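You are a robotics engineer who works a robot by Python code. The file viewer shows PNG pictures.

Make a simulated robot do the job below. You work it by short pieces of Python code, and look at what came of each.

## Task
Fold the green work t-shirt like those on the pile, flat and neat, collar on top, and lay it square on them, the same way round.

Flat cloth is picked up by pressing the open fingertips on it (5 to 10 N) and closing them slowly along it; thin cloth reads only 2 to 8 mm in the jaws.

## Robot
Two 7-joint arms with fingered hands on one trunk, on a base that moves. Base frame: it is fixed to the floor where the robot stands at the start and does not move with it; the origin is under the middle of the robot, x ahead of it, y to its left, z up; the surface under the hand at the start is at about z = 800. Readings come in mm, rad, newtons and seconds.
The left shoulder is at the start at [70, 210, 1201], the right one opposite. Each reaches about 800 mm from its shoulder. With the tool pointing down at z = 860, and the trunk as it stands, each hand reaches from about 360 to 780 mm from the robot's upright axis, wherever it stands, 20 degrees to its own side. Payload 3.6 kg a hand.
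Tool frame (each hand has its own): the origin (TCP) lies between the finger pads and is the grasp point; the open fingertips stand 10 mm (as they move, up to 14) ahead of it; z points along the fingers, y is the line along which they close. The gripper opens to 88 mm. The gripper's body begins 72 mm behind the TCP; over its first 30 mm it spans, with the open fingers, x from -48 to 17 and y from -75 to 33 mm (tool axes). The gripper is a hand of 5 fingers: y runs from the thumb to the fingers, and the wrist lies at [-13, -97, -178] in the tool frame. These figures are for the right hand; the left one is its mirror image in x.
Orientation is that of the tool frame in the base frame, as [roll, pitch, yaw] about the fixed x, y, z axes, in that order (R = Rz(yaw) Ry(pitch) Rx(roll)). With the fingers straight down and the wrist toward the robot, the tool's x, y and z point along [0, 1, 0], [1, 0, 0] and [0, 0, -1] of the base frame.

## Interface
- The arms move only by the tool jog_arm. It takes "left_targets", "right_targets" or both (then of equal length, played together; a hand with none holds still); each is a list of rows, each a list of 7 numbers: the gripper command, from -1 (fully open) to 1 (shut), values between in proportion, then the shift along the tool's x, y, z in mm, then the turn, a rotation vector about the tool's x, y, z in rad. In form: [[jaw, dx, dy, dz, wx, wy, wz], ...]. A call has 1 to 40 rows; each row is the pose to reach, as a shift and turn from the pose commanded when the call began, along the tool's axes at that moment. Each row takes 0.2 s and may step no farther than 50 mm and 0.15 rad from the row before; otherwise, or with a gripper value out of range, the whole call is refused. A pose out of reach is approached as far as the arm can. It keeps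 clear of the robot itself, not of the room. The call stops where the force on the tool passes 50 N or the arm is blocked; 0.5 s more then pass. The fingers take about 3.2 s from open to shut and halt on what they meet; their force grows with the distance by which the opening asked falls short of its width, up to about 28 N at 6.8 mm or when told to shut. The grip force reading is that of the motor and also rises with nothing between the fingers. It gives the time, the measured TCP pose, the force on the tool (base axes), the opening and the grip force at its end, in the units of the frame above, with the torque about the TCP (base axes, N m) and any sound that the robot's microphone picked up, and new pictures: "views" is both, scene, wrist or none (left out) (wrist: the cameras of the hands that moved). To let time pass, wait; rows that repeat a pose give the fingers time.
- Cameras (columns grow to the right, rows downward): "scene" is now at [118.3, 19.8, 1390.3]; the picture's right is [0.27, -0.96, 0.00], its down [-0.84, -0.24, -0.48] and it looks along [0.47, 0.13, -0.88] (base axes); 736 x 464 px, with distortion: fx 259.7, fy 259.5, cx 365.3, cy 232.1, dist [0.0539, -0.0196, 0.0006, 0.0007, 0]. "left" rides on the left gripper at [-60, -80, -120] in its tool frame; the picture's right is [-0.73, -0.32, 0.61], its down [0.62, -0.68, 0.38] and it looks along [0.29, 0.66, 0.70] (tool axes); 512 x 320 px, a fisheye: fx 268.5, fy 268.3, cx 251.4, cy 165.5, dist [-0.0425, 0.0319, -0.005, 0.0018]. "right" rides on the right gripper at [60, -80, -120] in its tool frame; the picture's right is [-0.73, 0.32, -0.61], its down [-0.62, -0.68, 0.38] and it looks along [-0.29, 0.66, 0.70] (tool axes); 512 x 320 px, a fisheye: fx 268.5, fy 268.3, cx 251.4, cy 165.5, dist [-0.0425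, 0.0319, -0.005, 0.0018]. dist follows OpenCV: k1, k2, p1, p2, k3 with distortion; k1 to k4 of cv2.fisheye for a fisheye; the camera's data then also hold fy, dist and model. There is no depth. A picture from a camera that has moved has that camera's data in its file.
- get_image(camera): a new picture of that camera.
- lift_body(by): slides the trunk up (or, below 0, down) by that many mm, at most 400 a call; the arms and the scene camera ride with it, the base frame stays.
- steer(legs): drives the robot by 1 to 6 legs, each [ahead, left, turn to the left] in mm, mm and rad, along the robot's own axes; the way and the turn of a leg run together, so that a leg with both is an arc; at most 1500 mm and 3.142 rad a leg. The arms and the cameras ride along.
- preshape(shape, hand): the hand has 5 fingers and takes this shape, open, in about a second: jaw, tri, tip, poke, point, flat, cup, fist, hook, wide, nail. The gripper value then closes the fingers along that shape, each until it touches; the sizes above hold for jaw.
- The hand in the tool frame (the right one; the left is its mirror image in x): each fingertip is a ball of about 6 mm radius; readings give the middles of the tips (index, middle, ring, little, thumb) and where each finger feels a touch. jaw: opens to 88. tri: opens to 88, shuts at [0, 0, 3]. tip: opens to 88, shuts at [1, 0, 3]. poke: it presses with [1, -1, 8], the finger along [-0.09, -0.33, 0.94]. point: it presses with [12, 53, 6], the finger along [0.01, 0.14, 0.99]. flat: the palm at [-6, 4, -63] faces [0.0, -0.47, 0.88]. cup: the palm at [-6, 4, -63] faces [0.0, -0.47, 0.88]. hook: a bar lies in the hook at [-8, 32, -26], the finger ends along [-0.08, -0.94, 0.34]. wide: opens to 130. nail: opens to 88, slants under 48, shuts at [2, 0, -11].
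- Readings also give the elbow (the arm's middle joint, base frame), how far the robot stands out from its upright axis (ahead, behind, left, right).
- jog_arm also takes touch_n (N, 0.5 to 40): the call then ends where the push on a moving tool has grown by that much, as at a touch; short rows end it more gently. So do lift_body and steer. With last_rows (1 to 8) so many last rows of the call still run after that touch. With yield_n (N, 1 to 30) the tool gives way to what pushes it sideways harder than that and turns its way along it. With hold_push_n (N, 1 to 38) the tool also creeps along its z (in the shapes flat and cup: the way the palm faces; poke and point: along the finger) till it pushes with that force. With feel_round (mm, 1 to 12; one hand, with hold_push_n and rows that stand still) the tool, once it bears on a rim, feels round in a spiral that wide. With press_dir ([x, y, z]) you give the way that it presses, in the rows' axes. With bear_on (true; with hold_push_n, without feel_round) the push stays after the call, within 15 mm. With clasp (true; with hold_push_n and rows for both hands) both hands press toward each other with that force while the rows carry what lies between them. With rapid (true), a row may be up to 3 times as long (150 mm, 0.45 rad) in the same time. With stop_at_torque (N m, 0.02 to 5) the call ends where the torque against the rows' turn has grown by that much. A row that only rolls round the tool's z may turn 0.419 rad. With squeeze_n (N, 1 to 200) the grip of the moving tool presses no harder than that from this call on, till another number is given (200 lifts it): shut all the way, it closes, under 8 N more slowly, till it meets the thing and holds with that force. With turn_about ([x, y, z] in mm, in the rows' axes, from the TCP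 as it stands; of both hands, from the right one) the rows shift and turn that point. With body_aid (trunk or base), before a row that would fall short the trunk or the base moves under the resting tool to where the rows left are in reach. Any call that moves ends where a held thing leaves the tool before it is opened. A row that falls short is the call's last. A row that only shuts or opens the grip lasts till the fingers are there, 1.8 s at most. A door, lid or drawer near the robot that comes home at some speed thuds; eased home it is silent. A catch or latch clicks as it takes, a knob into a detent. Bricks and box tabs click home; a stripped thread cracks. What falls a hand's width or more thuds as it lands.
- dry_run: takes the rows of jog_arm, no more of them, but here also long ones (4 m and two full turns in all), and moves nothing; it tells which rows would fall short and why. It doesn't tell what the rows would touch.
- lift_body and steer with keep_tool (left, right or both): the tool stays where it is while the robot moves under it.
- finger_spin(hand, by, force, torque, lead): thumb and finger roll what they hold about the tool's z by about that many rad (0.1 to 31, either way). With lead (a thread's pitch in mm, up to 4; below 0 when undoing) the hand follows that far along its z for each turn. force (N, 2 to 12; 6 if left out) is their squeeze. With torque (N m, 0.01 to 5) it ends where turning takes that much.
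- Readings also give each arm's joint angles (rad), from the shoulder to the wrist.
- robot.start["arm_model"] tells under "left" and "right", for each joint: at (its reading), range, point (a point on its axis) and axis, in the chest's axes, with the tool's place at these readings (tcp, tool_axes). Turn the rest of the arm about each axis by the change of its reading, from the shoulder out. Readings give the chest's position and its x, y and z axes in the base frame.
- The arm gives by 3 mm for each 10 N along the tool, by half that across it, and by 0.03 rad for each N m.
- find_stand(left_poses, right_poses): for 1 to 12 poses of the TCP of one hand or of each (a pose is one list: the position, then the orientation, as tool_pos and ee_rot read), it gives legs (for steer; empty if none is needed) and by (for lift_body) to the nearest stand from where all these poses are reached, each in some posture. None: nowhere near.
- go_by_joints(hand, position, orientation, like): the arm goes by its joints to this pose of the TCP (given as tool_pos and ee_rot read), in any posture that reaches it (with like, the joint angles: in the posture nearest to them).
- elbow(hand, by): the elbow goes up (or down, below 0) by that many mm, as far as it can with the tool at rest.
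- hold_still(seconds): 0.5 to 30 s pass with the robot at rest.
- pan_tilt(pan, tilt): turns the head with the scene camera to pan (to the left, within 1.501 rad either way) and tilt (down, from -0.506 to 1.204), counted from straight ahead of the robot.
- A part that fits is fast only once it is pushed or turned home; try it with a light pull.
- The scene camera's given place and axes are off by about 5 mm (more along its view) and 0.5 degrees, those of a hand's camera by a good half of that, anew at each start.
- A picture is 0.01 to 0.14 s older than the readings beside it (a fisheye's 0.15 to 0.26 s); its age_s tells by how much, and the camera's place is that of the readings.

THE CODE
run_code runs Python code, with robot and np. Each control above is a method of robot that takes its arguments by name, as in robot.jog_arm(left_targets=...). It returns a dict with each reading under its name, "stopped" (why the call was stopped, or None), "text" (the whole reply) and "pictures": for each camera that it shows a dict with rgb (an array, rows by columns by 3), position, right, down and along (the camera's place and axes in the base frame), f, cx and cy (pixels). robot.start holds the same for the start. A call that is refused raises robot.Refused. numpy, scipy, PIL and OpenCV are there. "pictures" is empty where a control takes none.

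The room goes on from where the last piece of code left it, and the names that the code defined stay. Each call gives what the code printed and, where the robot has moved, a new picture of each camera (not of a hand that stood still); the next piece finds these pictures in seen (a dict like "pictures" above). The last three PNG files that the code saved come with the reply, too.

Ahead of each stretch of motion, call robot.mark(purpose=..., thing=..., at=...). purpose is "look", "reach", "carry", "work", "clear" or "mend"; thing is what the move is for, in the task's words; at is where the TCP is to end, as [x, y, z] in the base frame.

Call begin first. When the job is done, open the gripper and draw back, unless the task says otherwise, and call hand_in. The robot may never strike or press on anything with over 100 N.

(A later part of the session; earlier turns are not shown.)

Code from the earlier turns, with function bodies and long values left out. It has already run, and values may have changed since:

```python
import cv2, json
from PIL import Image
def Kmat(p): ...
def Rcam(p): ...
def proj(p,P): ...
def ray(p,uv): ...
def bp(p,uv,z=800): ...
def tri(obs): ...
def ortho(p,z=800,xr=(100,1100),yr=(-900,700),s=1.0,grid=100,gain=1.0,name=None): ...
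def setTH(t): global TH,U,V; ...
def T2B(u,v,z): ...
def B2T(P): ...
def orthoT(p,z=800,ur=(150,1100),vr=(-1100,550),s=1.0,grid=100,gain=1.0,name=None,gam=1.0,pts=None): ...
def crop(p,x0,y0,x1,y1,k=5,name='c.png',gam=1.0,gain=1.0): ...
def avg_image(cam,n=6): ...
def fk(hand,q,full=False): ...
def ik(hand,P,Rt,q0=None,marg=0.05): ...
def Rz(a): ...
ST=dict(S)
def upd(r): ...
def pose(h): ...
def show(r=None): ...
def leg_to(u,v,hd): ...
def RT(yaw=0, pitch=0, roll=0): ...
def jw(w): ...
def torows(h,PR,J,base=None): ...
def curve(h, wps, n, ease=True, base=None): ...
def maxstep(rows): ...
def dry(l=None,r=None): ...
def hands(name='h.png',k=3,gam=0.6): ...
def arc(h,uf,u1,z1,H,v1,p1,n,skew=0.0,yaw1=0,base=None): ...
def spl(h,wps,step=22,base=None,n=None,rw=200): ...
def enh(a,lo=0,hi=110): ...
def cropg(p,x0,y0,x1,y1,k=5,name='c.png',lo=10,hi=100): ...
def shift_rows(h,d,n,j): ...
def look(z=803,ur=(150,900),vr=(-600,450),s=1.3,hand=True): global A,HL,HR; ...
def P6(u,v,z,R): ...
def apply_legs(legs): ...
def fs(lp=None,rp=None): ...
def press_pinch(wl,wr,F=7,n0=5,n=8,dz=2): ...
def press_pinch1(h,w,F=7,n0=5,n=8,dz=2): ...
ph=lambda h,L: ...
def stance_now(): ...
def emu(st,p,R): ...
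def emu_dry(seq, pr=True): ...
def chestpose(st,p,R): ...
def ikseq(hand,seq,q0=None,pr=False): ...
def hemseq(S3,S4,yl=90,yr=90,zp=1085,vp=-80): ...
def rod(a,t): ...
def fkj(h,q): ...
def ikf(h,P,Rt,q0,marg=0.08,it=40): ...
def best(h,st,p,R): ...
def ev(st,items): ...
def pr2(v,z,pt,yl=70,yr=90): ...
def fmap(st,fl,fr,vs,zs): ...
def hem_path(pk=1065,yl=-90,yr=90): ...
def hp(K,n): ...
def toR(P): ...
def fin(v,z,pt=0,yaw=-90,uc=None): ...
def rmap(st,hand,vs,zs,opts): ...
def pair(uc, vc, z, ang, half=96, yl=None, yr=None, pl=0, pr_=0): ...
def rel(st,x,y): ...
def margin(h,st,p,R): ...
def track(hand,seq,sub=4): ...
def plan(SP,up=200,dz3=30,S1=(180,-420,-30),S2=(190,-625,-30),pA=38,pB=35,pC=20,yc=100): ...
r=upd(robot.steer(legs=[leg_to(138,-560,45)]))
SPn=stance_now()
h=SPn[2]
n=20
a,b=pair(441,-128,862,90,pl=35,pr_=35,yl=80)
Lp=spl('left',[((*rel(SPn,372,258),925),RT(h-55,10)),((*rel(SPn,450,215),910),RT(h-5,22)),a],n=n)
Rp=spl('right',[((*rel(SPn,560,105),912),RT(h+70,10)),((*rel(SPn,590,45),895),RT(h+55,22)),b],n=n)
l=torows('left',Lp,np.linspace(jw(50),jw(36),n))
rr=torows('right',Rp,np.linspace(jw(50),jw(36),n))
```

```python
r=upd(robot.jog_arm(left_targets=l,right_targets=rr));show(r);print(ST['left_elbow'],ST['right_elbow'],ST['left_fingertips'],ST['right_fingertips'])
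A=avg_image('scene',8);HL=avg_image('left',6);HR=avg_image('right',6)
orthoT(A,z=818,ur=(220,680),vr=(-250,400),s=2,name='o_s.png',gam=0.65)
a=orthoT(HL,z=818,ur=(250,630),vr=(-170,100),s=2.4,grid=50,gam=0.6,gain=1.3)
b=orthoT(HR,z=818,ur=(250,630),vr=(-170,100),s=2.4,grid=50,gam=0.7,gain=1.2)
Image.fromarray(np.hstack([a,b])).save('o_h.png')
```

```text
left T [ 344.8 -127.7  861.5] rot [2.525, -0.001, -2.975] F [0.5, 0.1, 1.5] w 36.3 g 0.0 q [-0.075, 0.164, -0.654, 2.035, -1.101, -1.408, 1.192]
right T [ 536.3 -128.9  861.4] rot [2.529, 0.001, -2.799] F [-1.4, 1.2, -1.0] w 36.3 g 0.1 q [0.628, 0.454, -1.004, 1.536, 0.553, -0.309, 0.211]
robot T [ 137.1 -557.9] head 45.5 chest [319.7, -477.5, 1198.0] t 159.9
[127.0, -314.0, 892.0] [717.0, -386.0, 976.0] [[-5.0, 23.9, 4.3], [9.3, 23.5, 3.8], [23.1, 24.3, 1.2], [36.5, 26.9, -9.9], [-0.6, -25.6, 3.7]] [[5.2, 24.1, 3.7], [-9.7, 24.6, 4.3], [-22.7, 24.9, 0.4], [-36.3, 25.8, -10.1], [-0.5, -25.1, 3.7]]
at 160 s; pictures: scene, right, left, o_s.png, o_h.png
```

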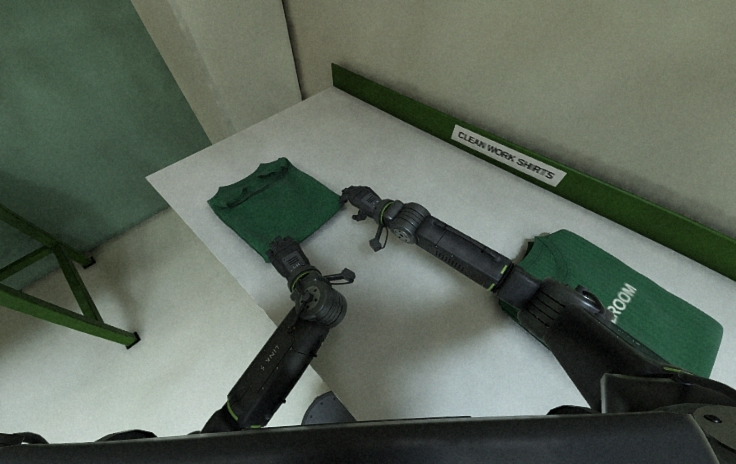

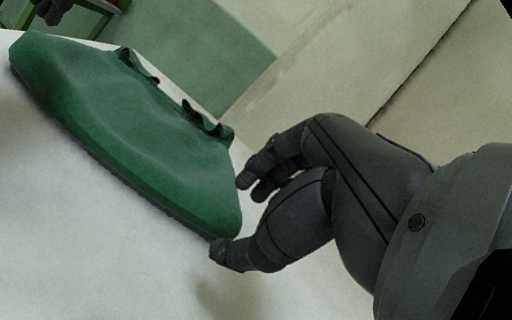

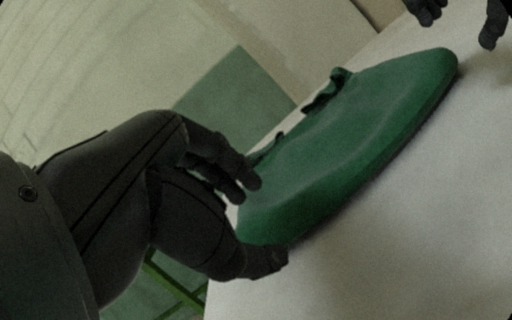

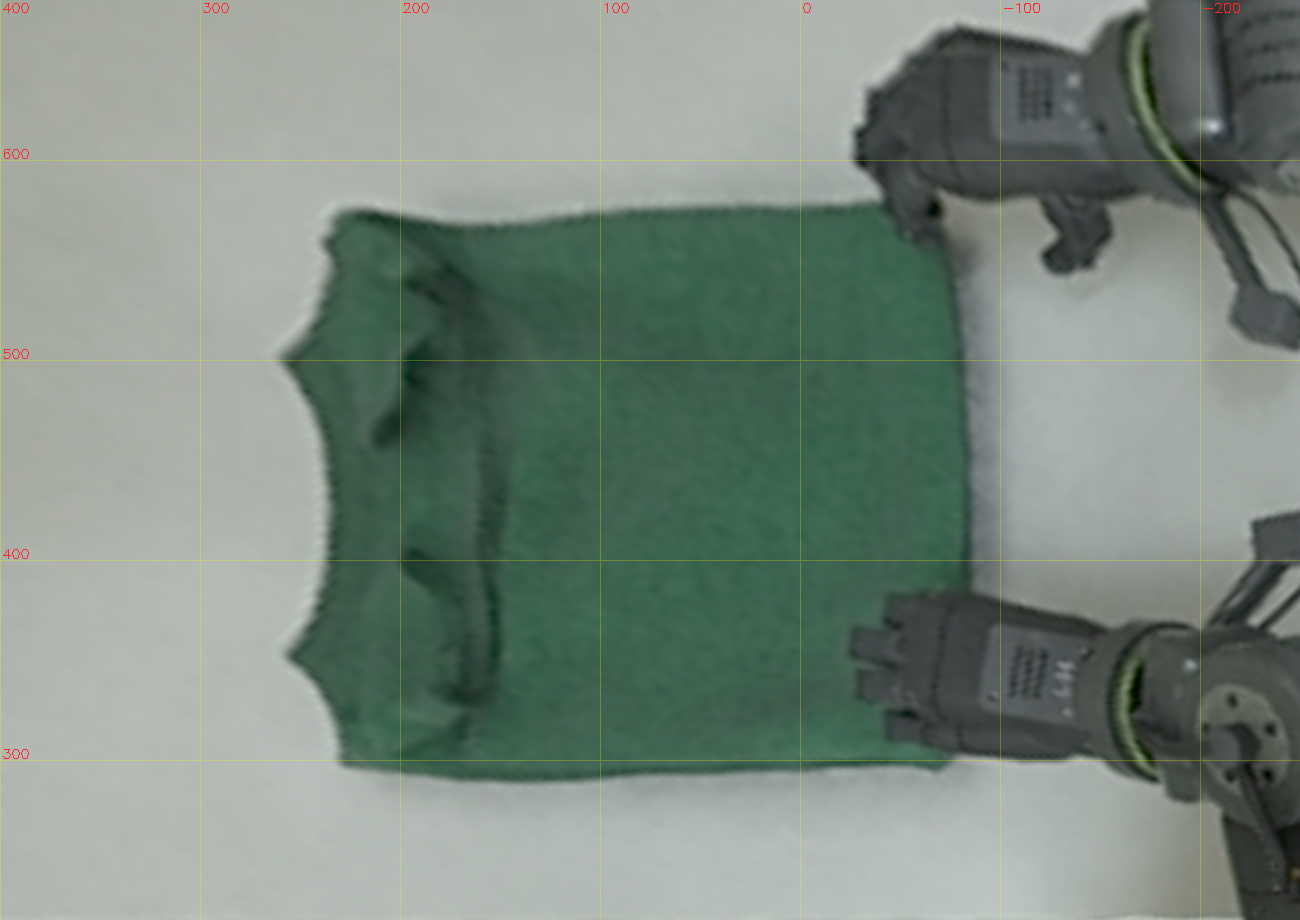

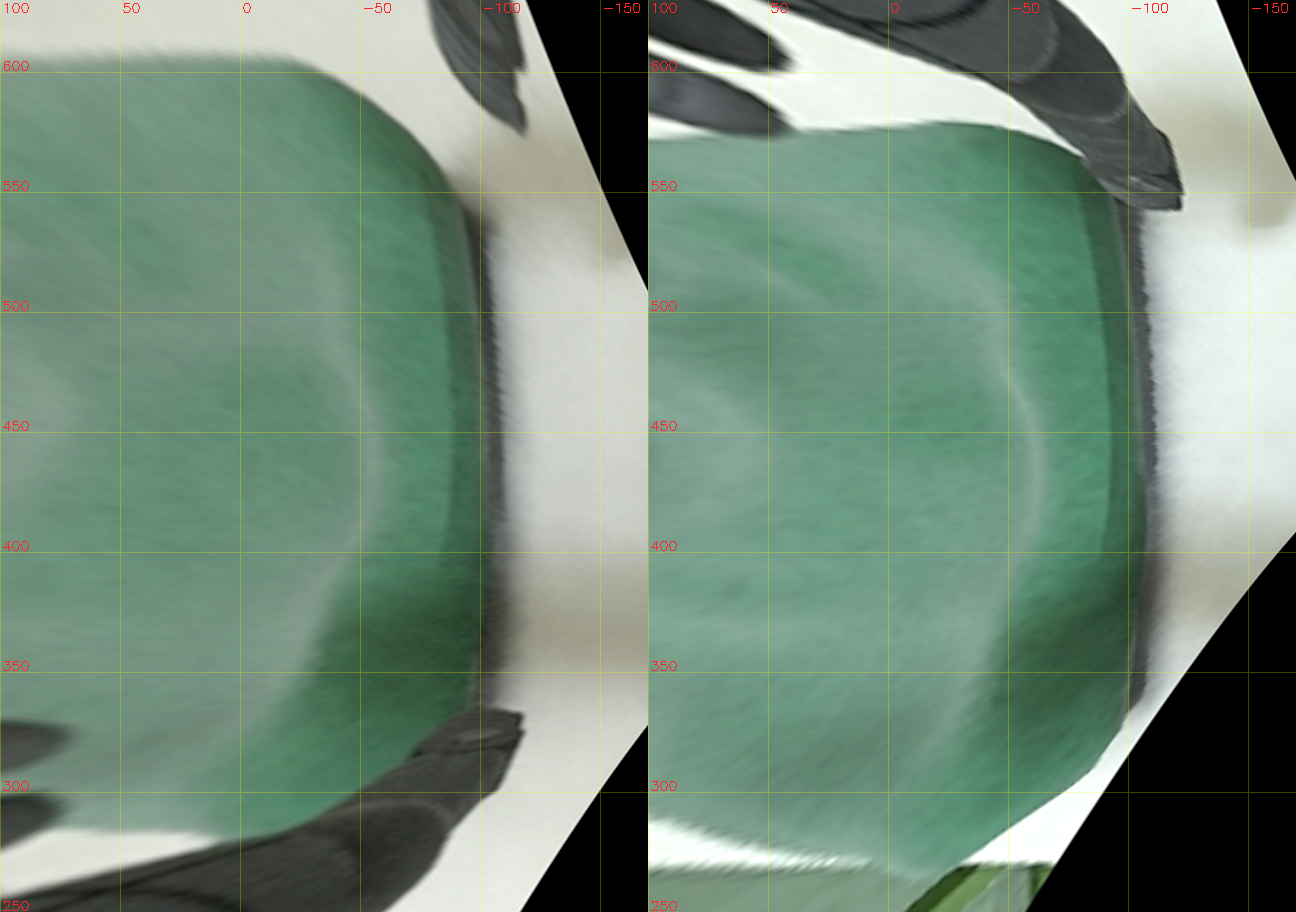

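```python
crop(HL,210,20,490,300,5,'c.png',gam=0.55,gain=1.8)
crop(HR,0,10,280,290,5,'c2.png',gam=0.55,gain=1.5)
```

```text
at 160 s; pictures: c.png, c2.png
```

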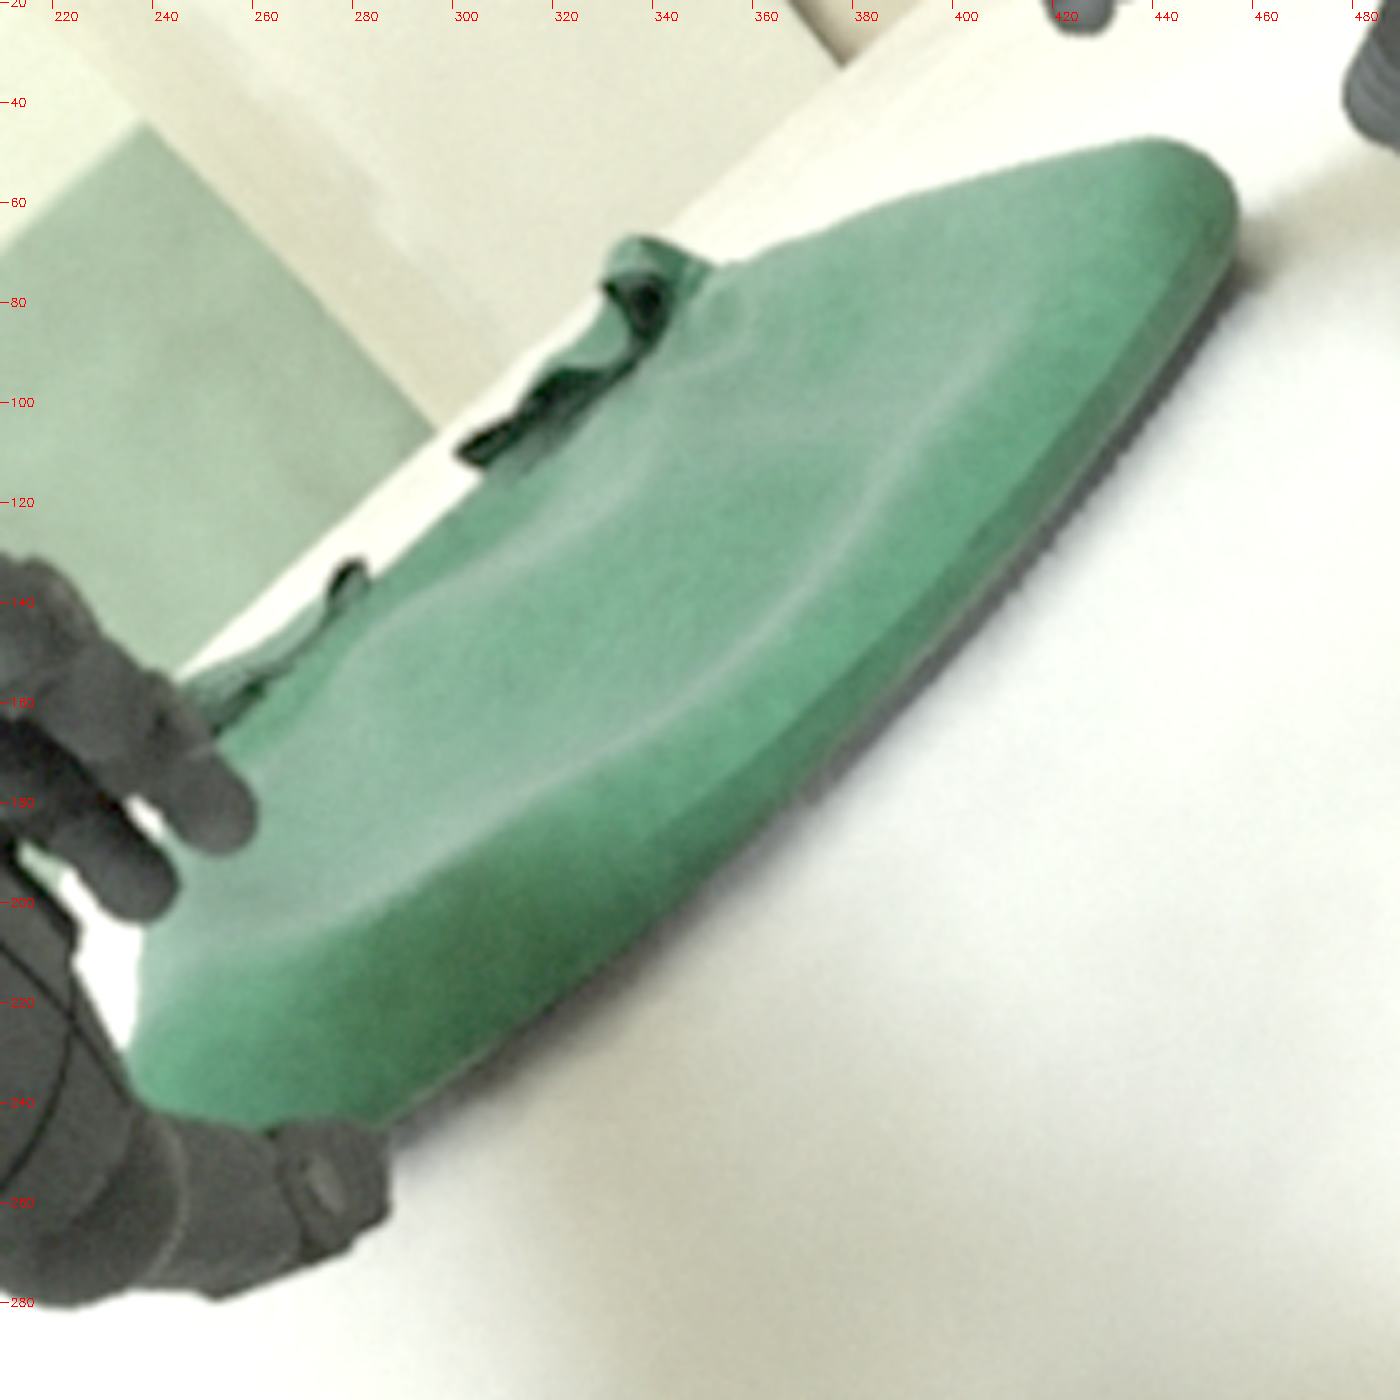

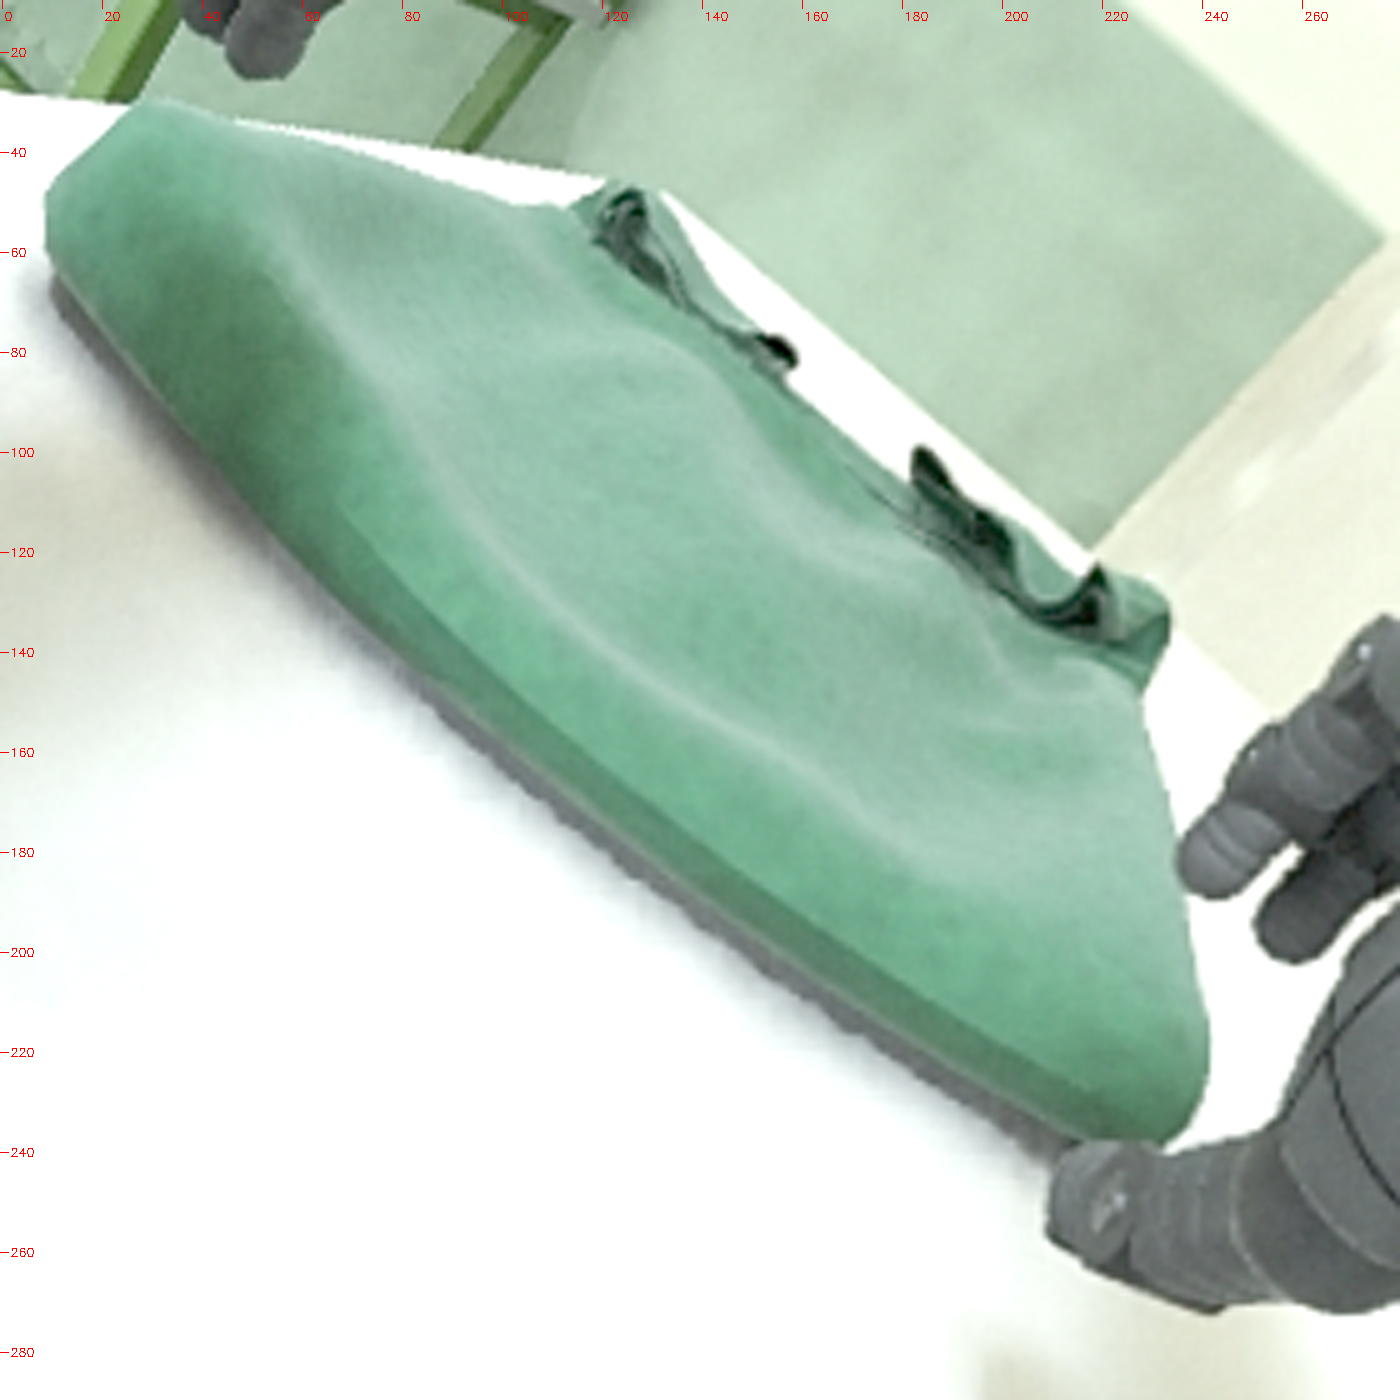

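```python
n=10
Lp=spl('left',[((343,-108,834),RT(80,35)),((343,-92,827),RT(80,35)),((346,-48,826.5),RT(80,35))],n=n)
Rp=spl('right',[((533,-104,834),RT(90,35)),((533,-88,827),RT(90,35)),((533,-43,826.5),RT(90,35))],n=n)
l=torows('left',Lp,[jw(36)]*n);rr=torows('right',Rp,[jw(36)]*n)
if dry(l,rr):
    robot.mark(purpose='reach',thing='fold end of the folded green t-shirt',at=T2B(533,-43,826.5).tolist())
    r=upd(robot.jog_arm(left_targets=l,right_targets=rr));show(r)
    A=avg_image('scene',8)
    orthoT(A,z=818,ur=(220,680),vr=(-250,400),s=2,name='o_s.png',gam=0.65)
    HL,HR=hands()
```

```text
every row is in reach
left T [345.9 -48.3 826.5] rot [2.539, 0.0, -2.974] F [0.1, -0.5, 1.2] w 36.0 g 0.0 q [0.005, 0.211, -0.496, 1.848, -0.963, -1.225, 1.25]
right T [533.3 -42.2 826.8] rot [2.529, 0.001, -2.799] F [-1.6, 0.5, -1.4] w 36.0 g 0.1 q [0.855, 0.183, -1.243, 1.005, 0.698, -0.073, 0.19]
robot T [ 137.1 -557.9] head 45.5 chest [319.4, -476.8, 1198.4] t 162.5
at 163 s; pictures: scene, right, left, o_s.png, h.png
```

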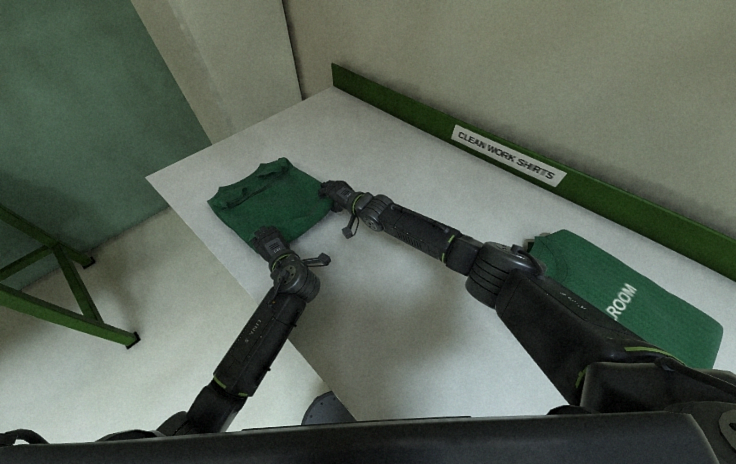

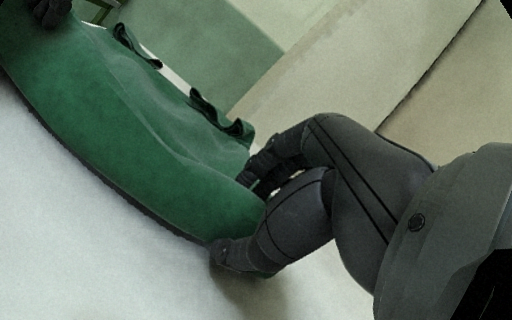

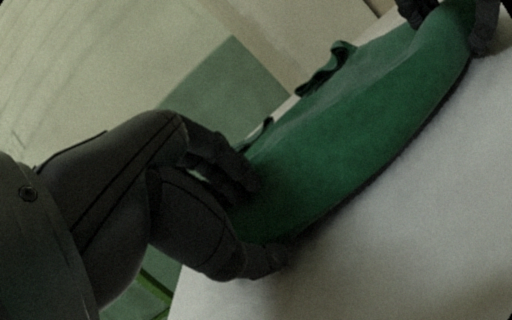

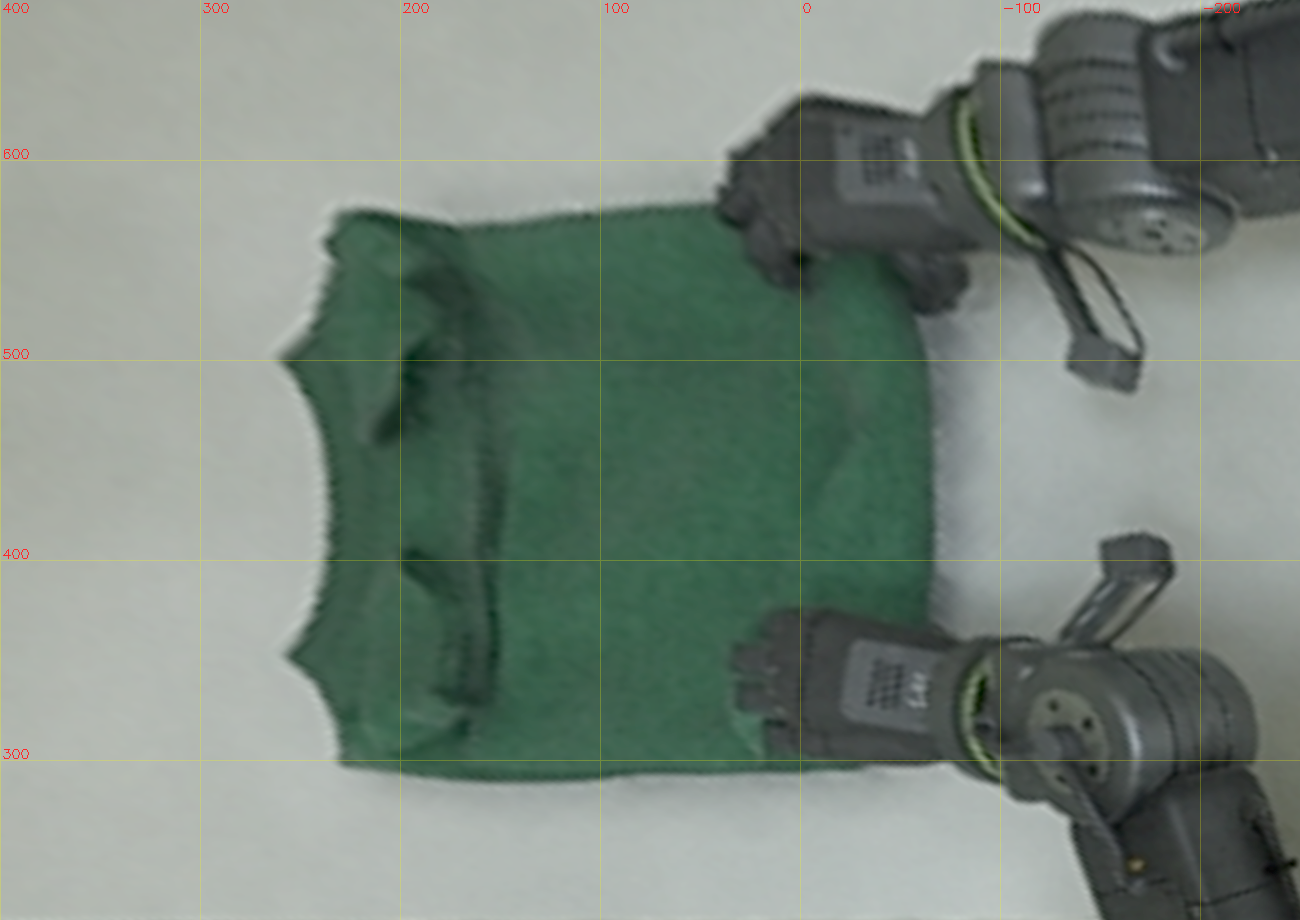

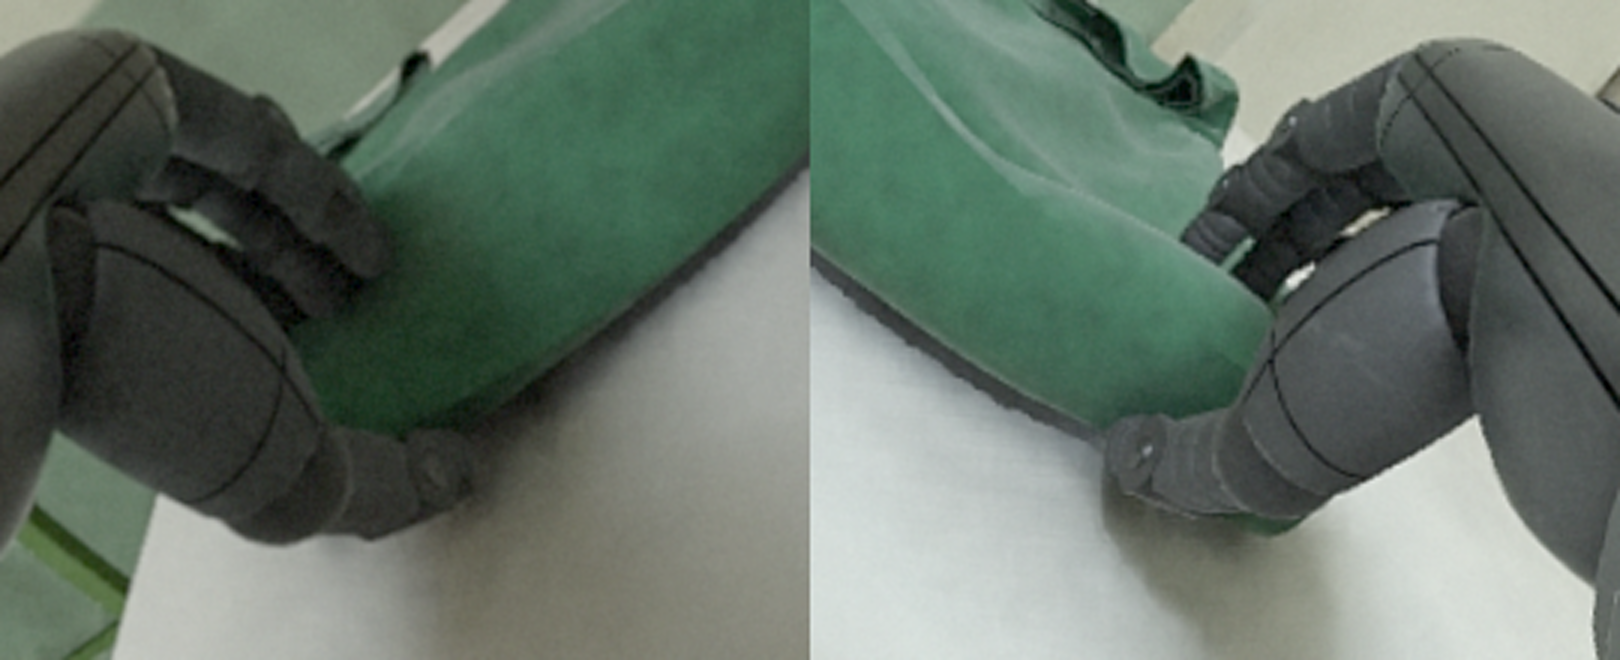

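```python
n=9
t=np.arange(1,n+1)/n
def close_rows(h,d,w0):
    p,R=pose(h);w=R.T@T2B(*d)
    rows=[[jw(w0*(1-x))]+(w*x).tolist()+[0,0,0] for x in t]
    return rows+[rows[-1]]
robot.mark(purpose='work',thing='grip the fold of the folded green t-shirt',at=T2B(533,-36,818).tolist())
r=upd(robot.jog_arm(left_targets=close_rows('left',(1,8,-9),36),right_targets=close_rows('right',(0,6,-9),36)));show(r)
print(ST['left_fingertips'],ST['right_fingertips'])
A=avg_image('scene',8)
orthoT(A,z=818,ur=(220,680),vr=(-250,400),s=2,name='o_s.png',gam=0.65)
HL,HR=hands()
```

```text
left T [346.3 -41.  818.3] rot [2.536, -0.001, -2.975] F [1.5, -1.4, 4.8] w 9.2 g 27.8 q [0.016, 0.215, -0.487, 1.805, -0.963, -1.197, 1.272]
right T [532.6 -36.4 819.5] rot [2.525, 0.003, -2.798] F [-3.4, -0.3, 2.9] w 8.9 g 28.5 q [0.89, 0.152, -1.314, 0.922, 0.735, -0.012, 0.209]
robot T [ 137.1 -557.9] head 45.5 chest [319.1, -478.0, 1198.4] t 165.3
[[-5.0, 14.4, 4.2], [10.8, 11.0, 2.9], [23.5, 8.0, 1.3], [36.3, 7.8, -10.7], [-1.9, -2.7, -0.7]] [[5.9, 13.2, 4.0], [-9.8, 10.5, 2.1], [-23.0, 6.4, 0.4], [-35.9, 6.9, -11.3], [1.7, -3.2, -1.2]]
at 167 s; pictures: scene, right, left, o_s.png, h.png
```

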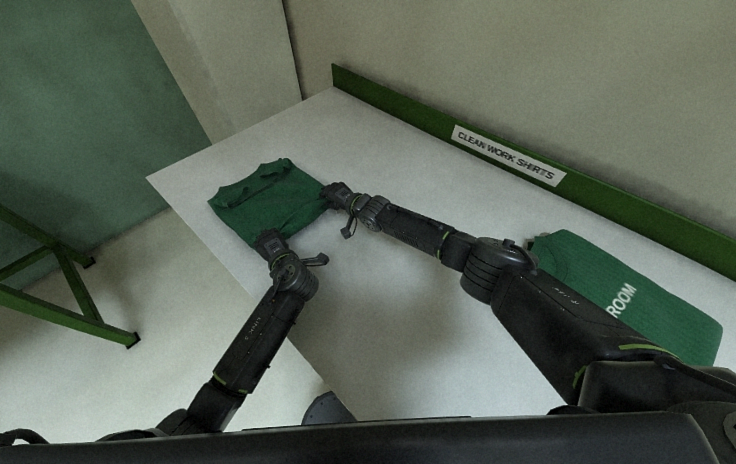

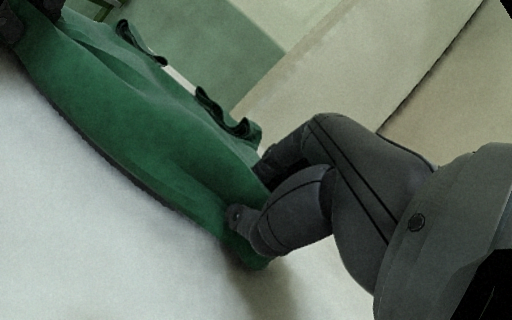

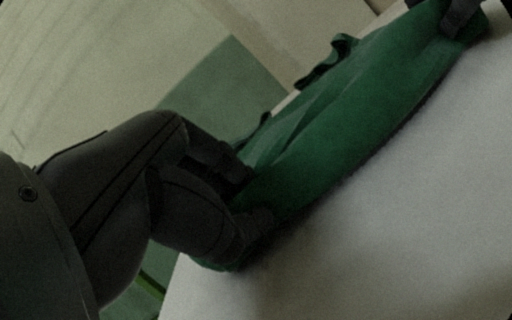

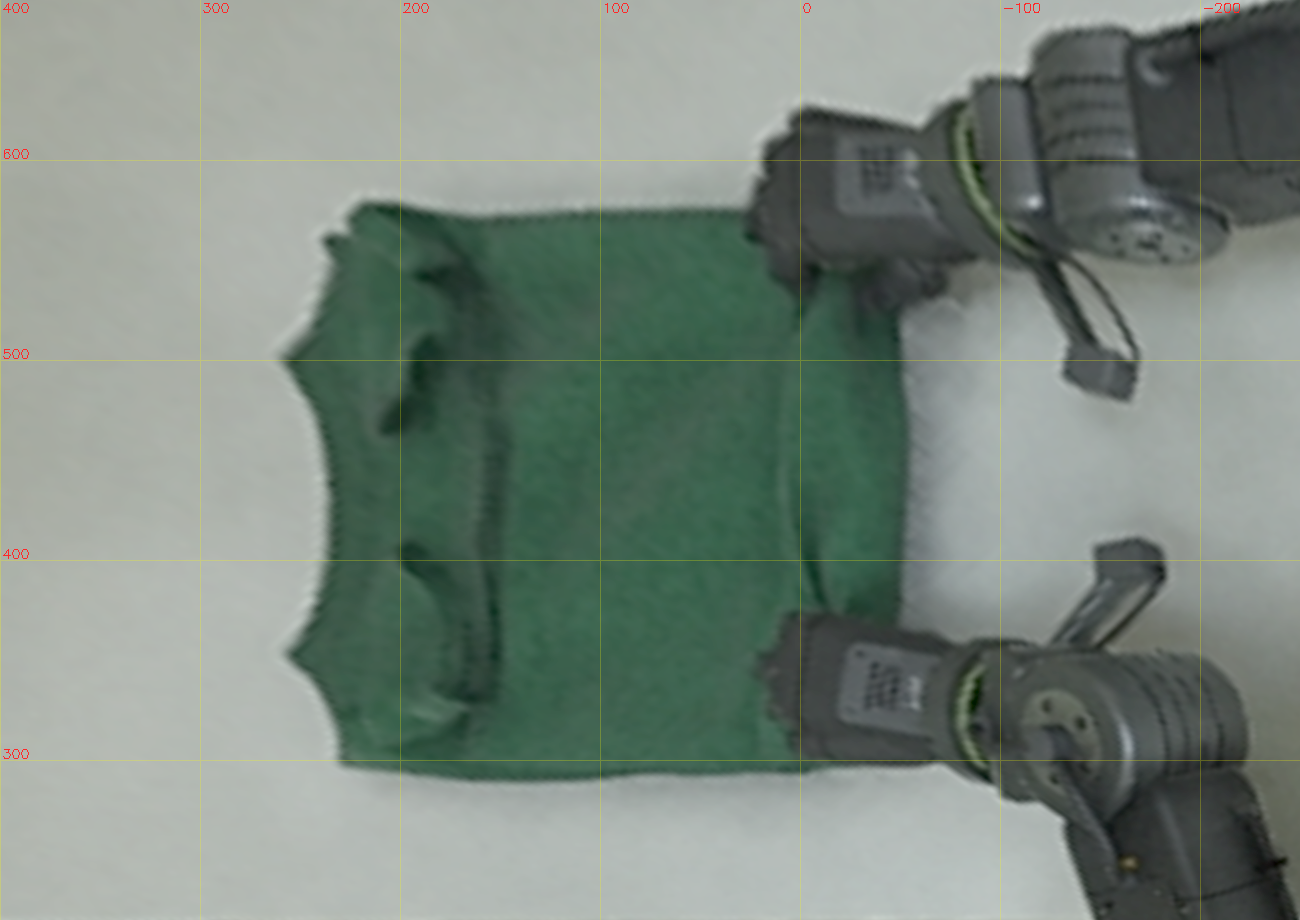

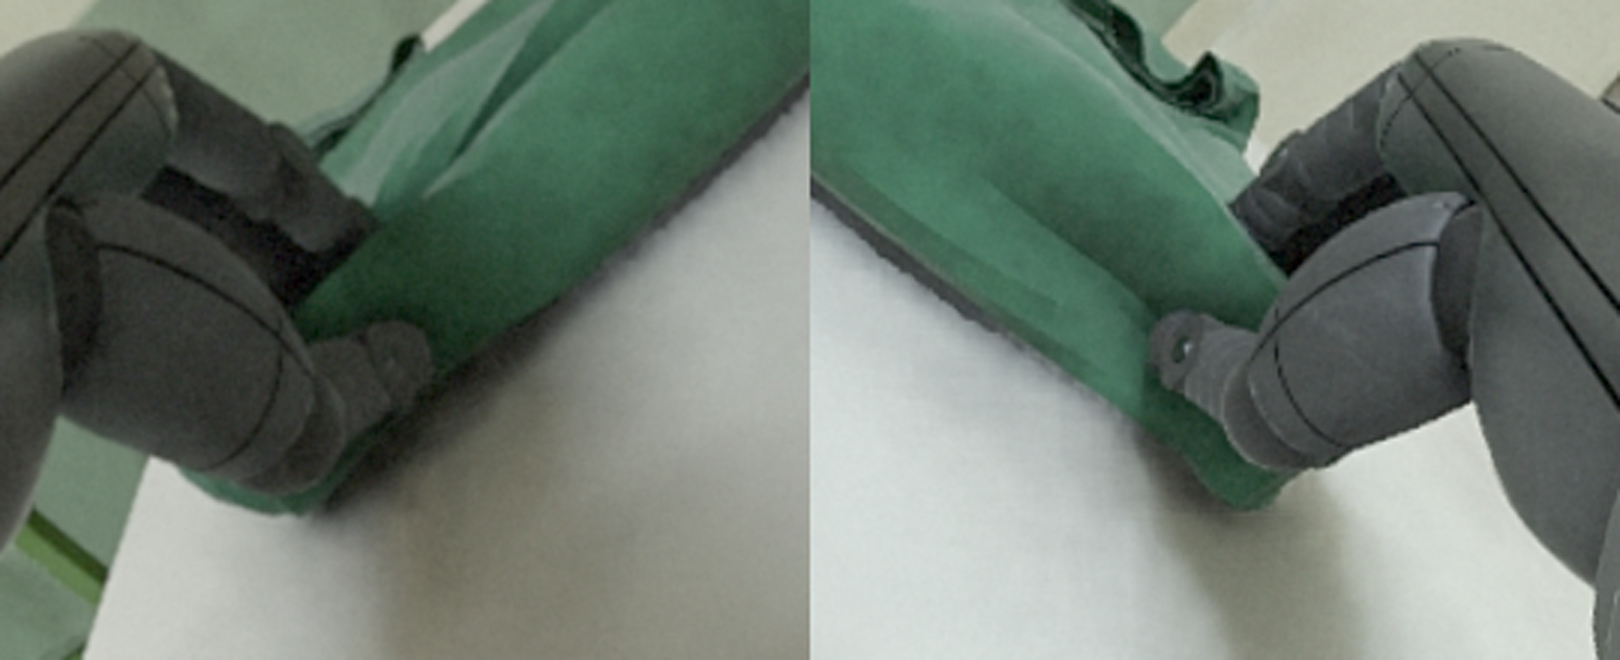

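```python
n=12
Lp=spl('left',[((346,-38,860),RT(79,37)),((346,-30,915),RT(73,38)),((345,-30,992),RT(62,38))],n=n)
Rp=spl('right',[((533,-34,860),RT(90,33)),((534,-27,915),RT(90,30)),((535,-28,992),RT(90,25))],n=n)
l=torows('left',Lp,[1]*n);rr=torows('right',Rp,[1]*n)
if dry(l,rr):
    robot.mark(purpose='carry',thing='folded green t-shirt to the pile',at=T2B(535,-28,1192).tolist())
    r=upd(robot.jog_arm(left_targets=l,right_targets=rr));show(r)
    A=avg_image('scene',6)
    crop(A,150,100,450,320,4,'c.png',gam=0.6)
```

```text
every row is in reach
left T [345.3 -29.  991.1] rot [2.48, 0.003, 2.995] F [0.5, -0.2, 0.5] w 7.9 g 28.1 q [0.124, 0.401, -0.34, 2.302, -0.426, -1.267, 0.749]
right T [536.  -26.5 990.4] rot [2.71, -0.008, -2.805] F [-2.1, 0.9, -2.3] w 8.2 g 28.3 q [1.166, 0.236, -1.199, 1.278, 0.866, -0.641, 0.286]
robot T [ 137.1 -557.9] head 45.5 chest [319.2, -476.1, 1198.8] t 170.1
at 171 s; pictures: scene, right, left, c.png
```

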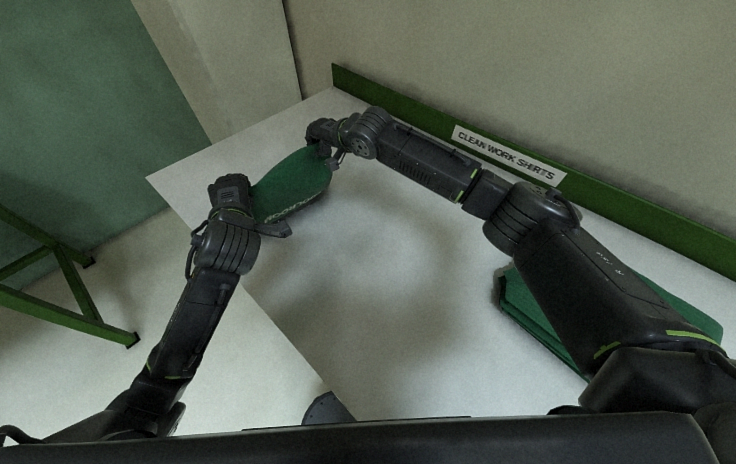

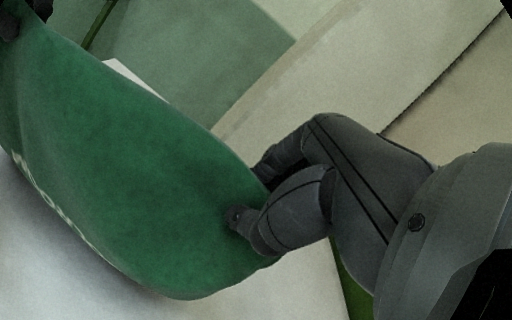

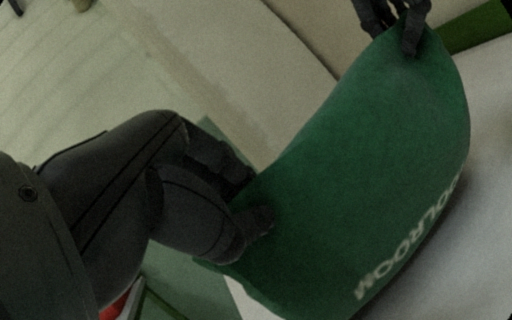

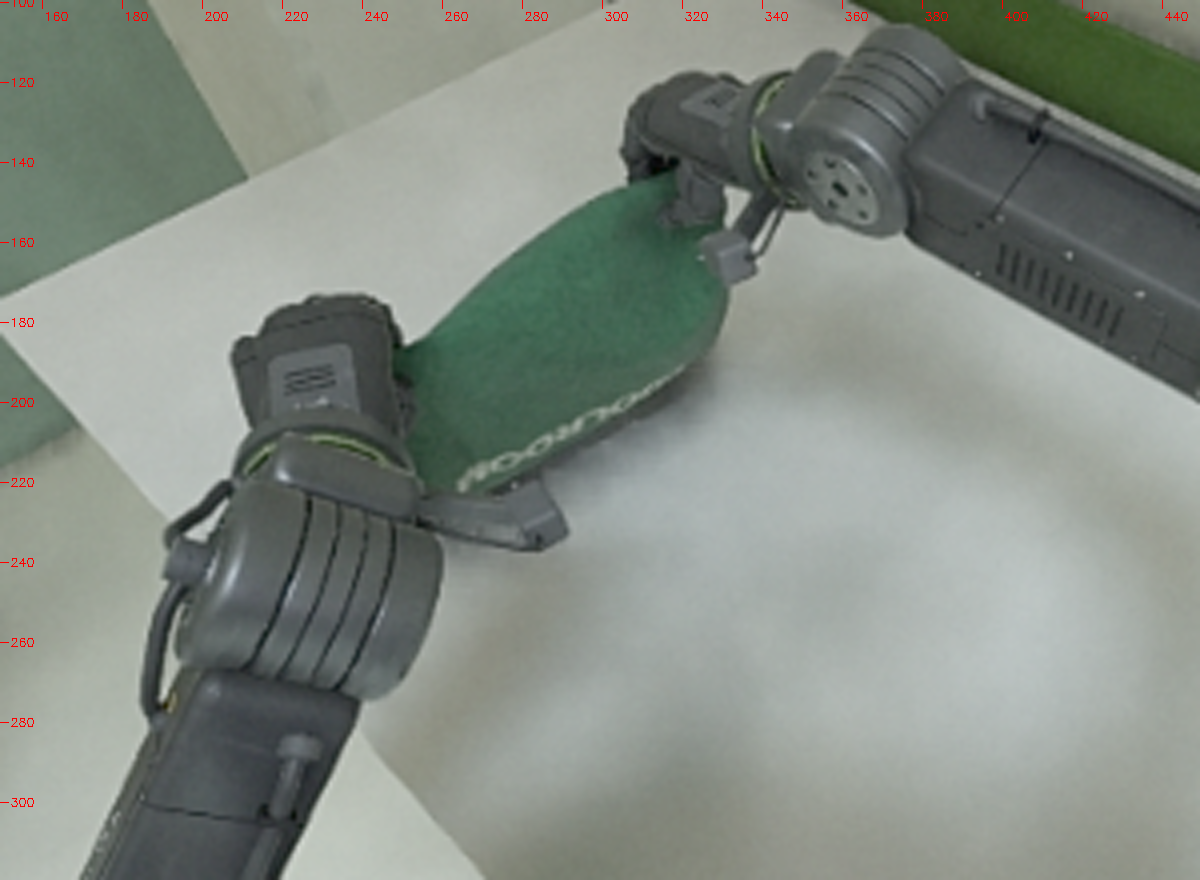

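```python
r=upd(robot.lift_body(by=200));show(r);print(ST['trunk travel left (down, up)'])
A=avg_image('scene',6)
crop(A,150,100,450,360,4,'c.png',gam=0.6)
```

```text
left T [ 345.5  -28.5 1190.4] rot [2.482, 0.003, 2.995] F [0.6, -0.1, 0.7] w 7.9 g 27.8 q [0.12, 0.401, -0.339, 2.302, -0.426, -1.265, 0.749]
right T [ 537.2  -26.7 1188.8] rot [2.712, -0.008, -2.805] F [-2.0, 0.9, -2.0] w 8.2 g 27.6 q [1.161, 0.237, -1.196, 1.279, 0.864, -0.641, 0.284]
robot T [ 137.1 -557.9] head 45.5 chest [319.5, -475.1, 1399.1] t 173.6
[-934.0, 6.0]
at 174 s; pictures: scene, right, left, c.png
```

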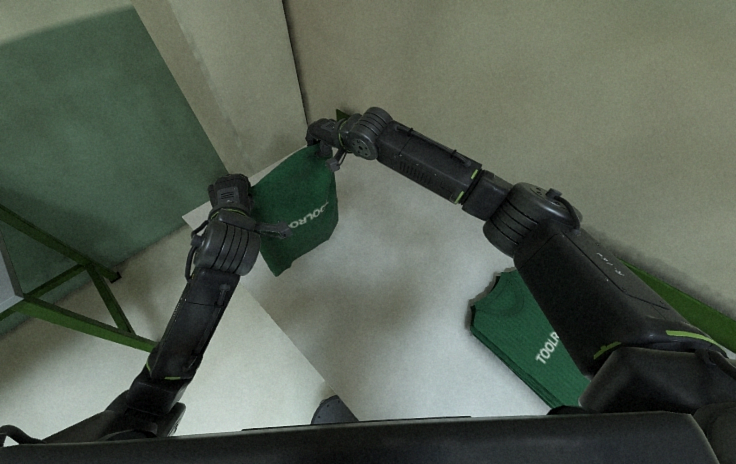

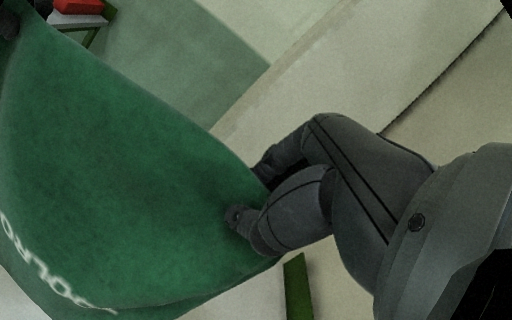

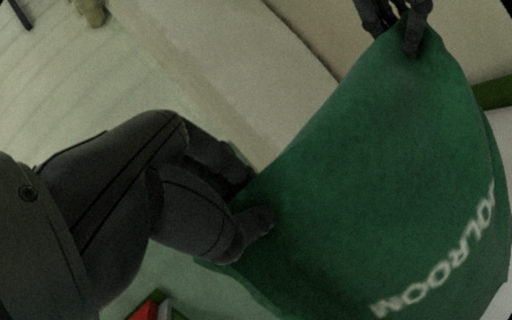

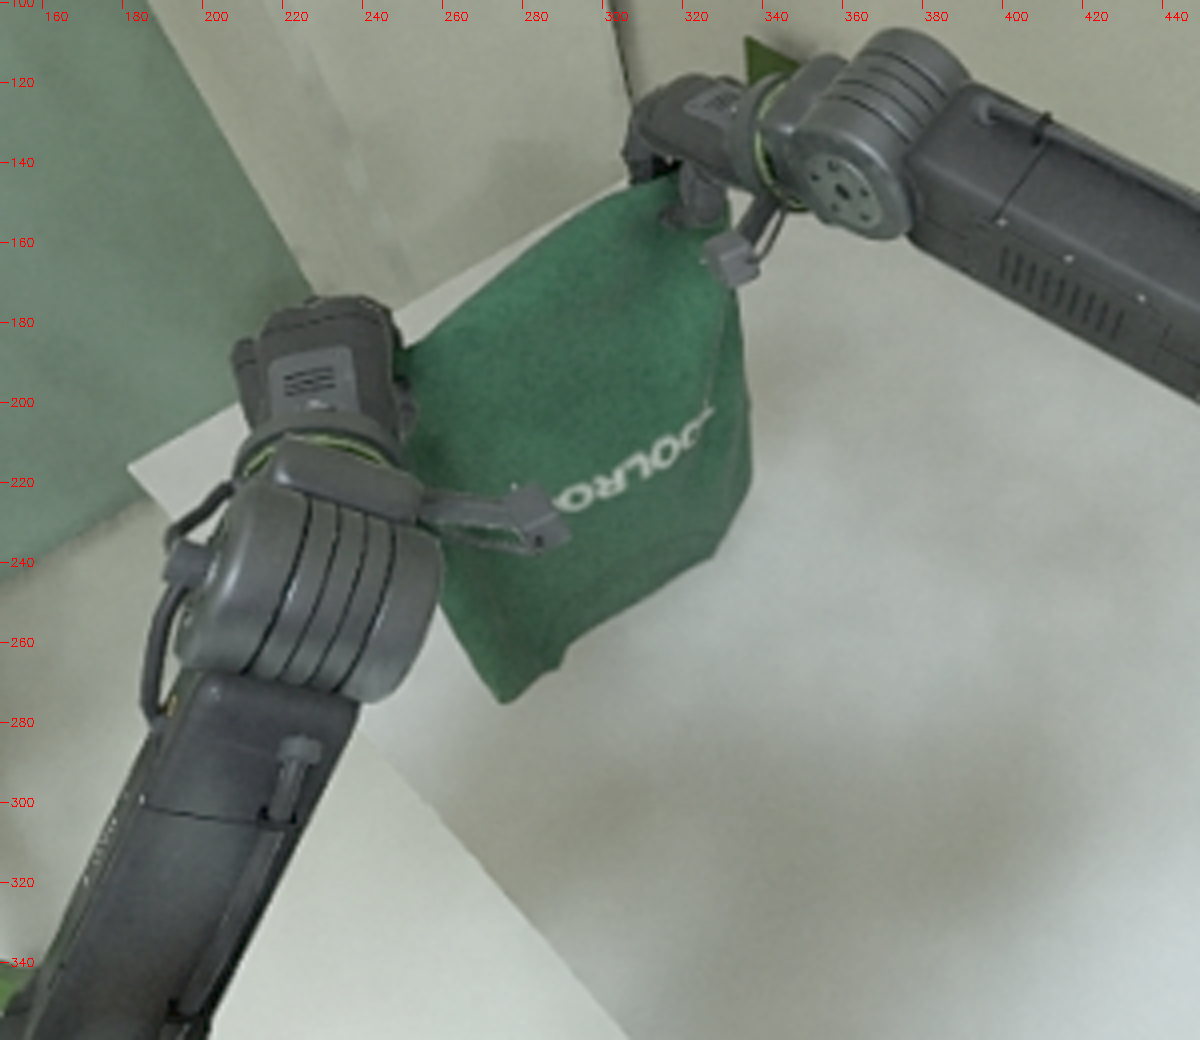

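```python
def planeview(p,O,ea,eb,ar,br,s=2,name=None,gam=0.6,gain=1.3):
    a=np.arange(ar[0],ar[1],1/s);b=np.arange(br[1],br[0],-1/s);Aa,Bb=np.meshgrid(a,b)
    P=O+Aa.ravel()[:,None]*ea+Bb.ravel()[:,None]*eb
    uv=proj(p,P).astype(np.float32)
    o=cv2.remap(p['rgb'],uv[:,0].reshape(Aa.shape),uv[:,1].reshape(Aa.shape),cv2.INTER_CUBIC)
    o=np.clip(255*(o*gain/255.)**gam,0,255).astype(np.uint8)
    for x in range(int(np.ceil(ar[0]/50))*50,ar[1],50):
        c=int((x-ar[0])*s);o[:,c]=o[:,c]*0.7+np.array([75,75,0]);cv2.putText(o,str(x),(c+2,12),0,0.4,(255,0,0),1)
    for y in range(int(np.ceil(br[0]/50))*50+50,br[1],50):
        c=int((br[1]-y)*s);o[c]=o[c]*0.7+np.array([75,75,0]);cv2.putText(o,str(y),(2,c-2),0,0.4,(255,0,0),1)
    if name:Image.fromarray(o).save(name)
    return o
A=avg_image('scene',10)
planeview(A,T2B(0,-40,0),U,np.array([0,0,1.]),(230,660),(760,1260),name='c.png')
orthoT(A,z=856,ur=(520,920),vr=(-920,-450),s=2.2,grid=50,name='o_p.png',gam=0.7);
```

```text
at 175 s; pictures: c.png, o_p.png
```

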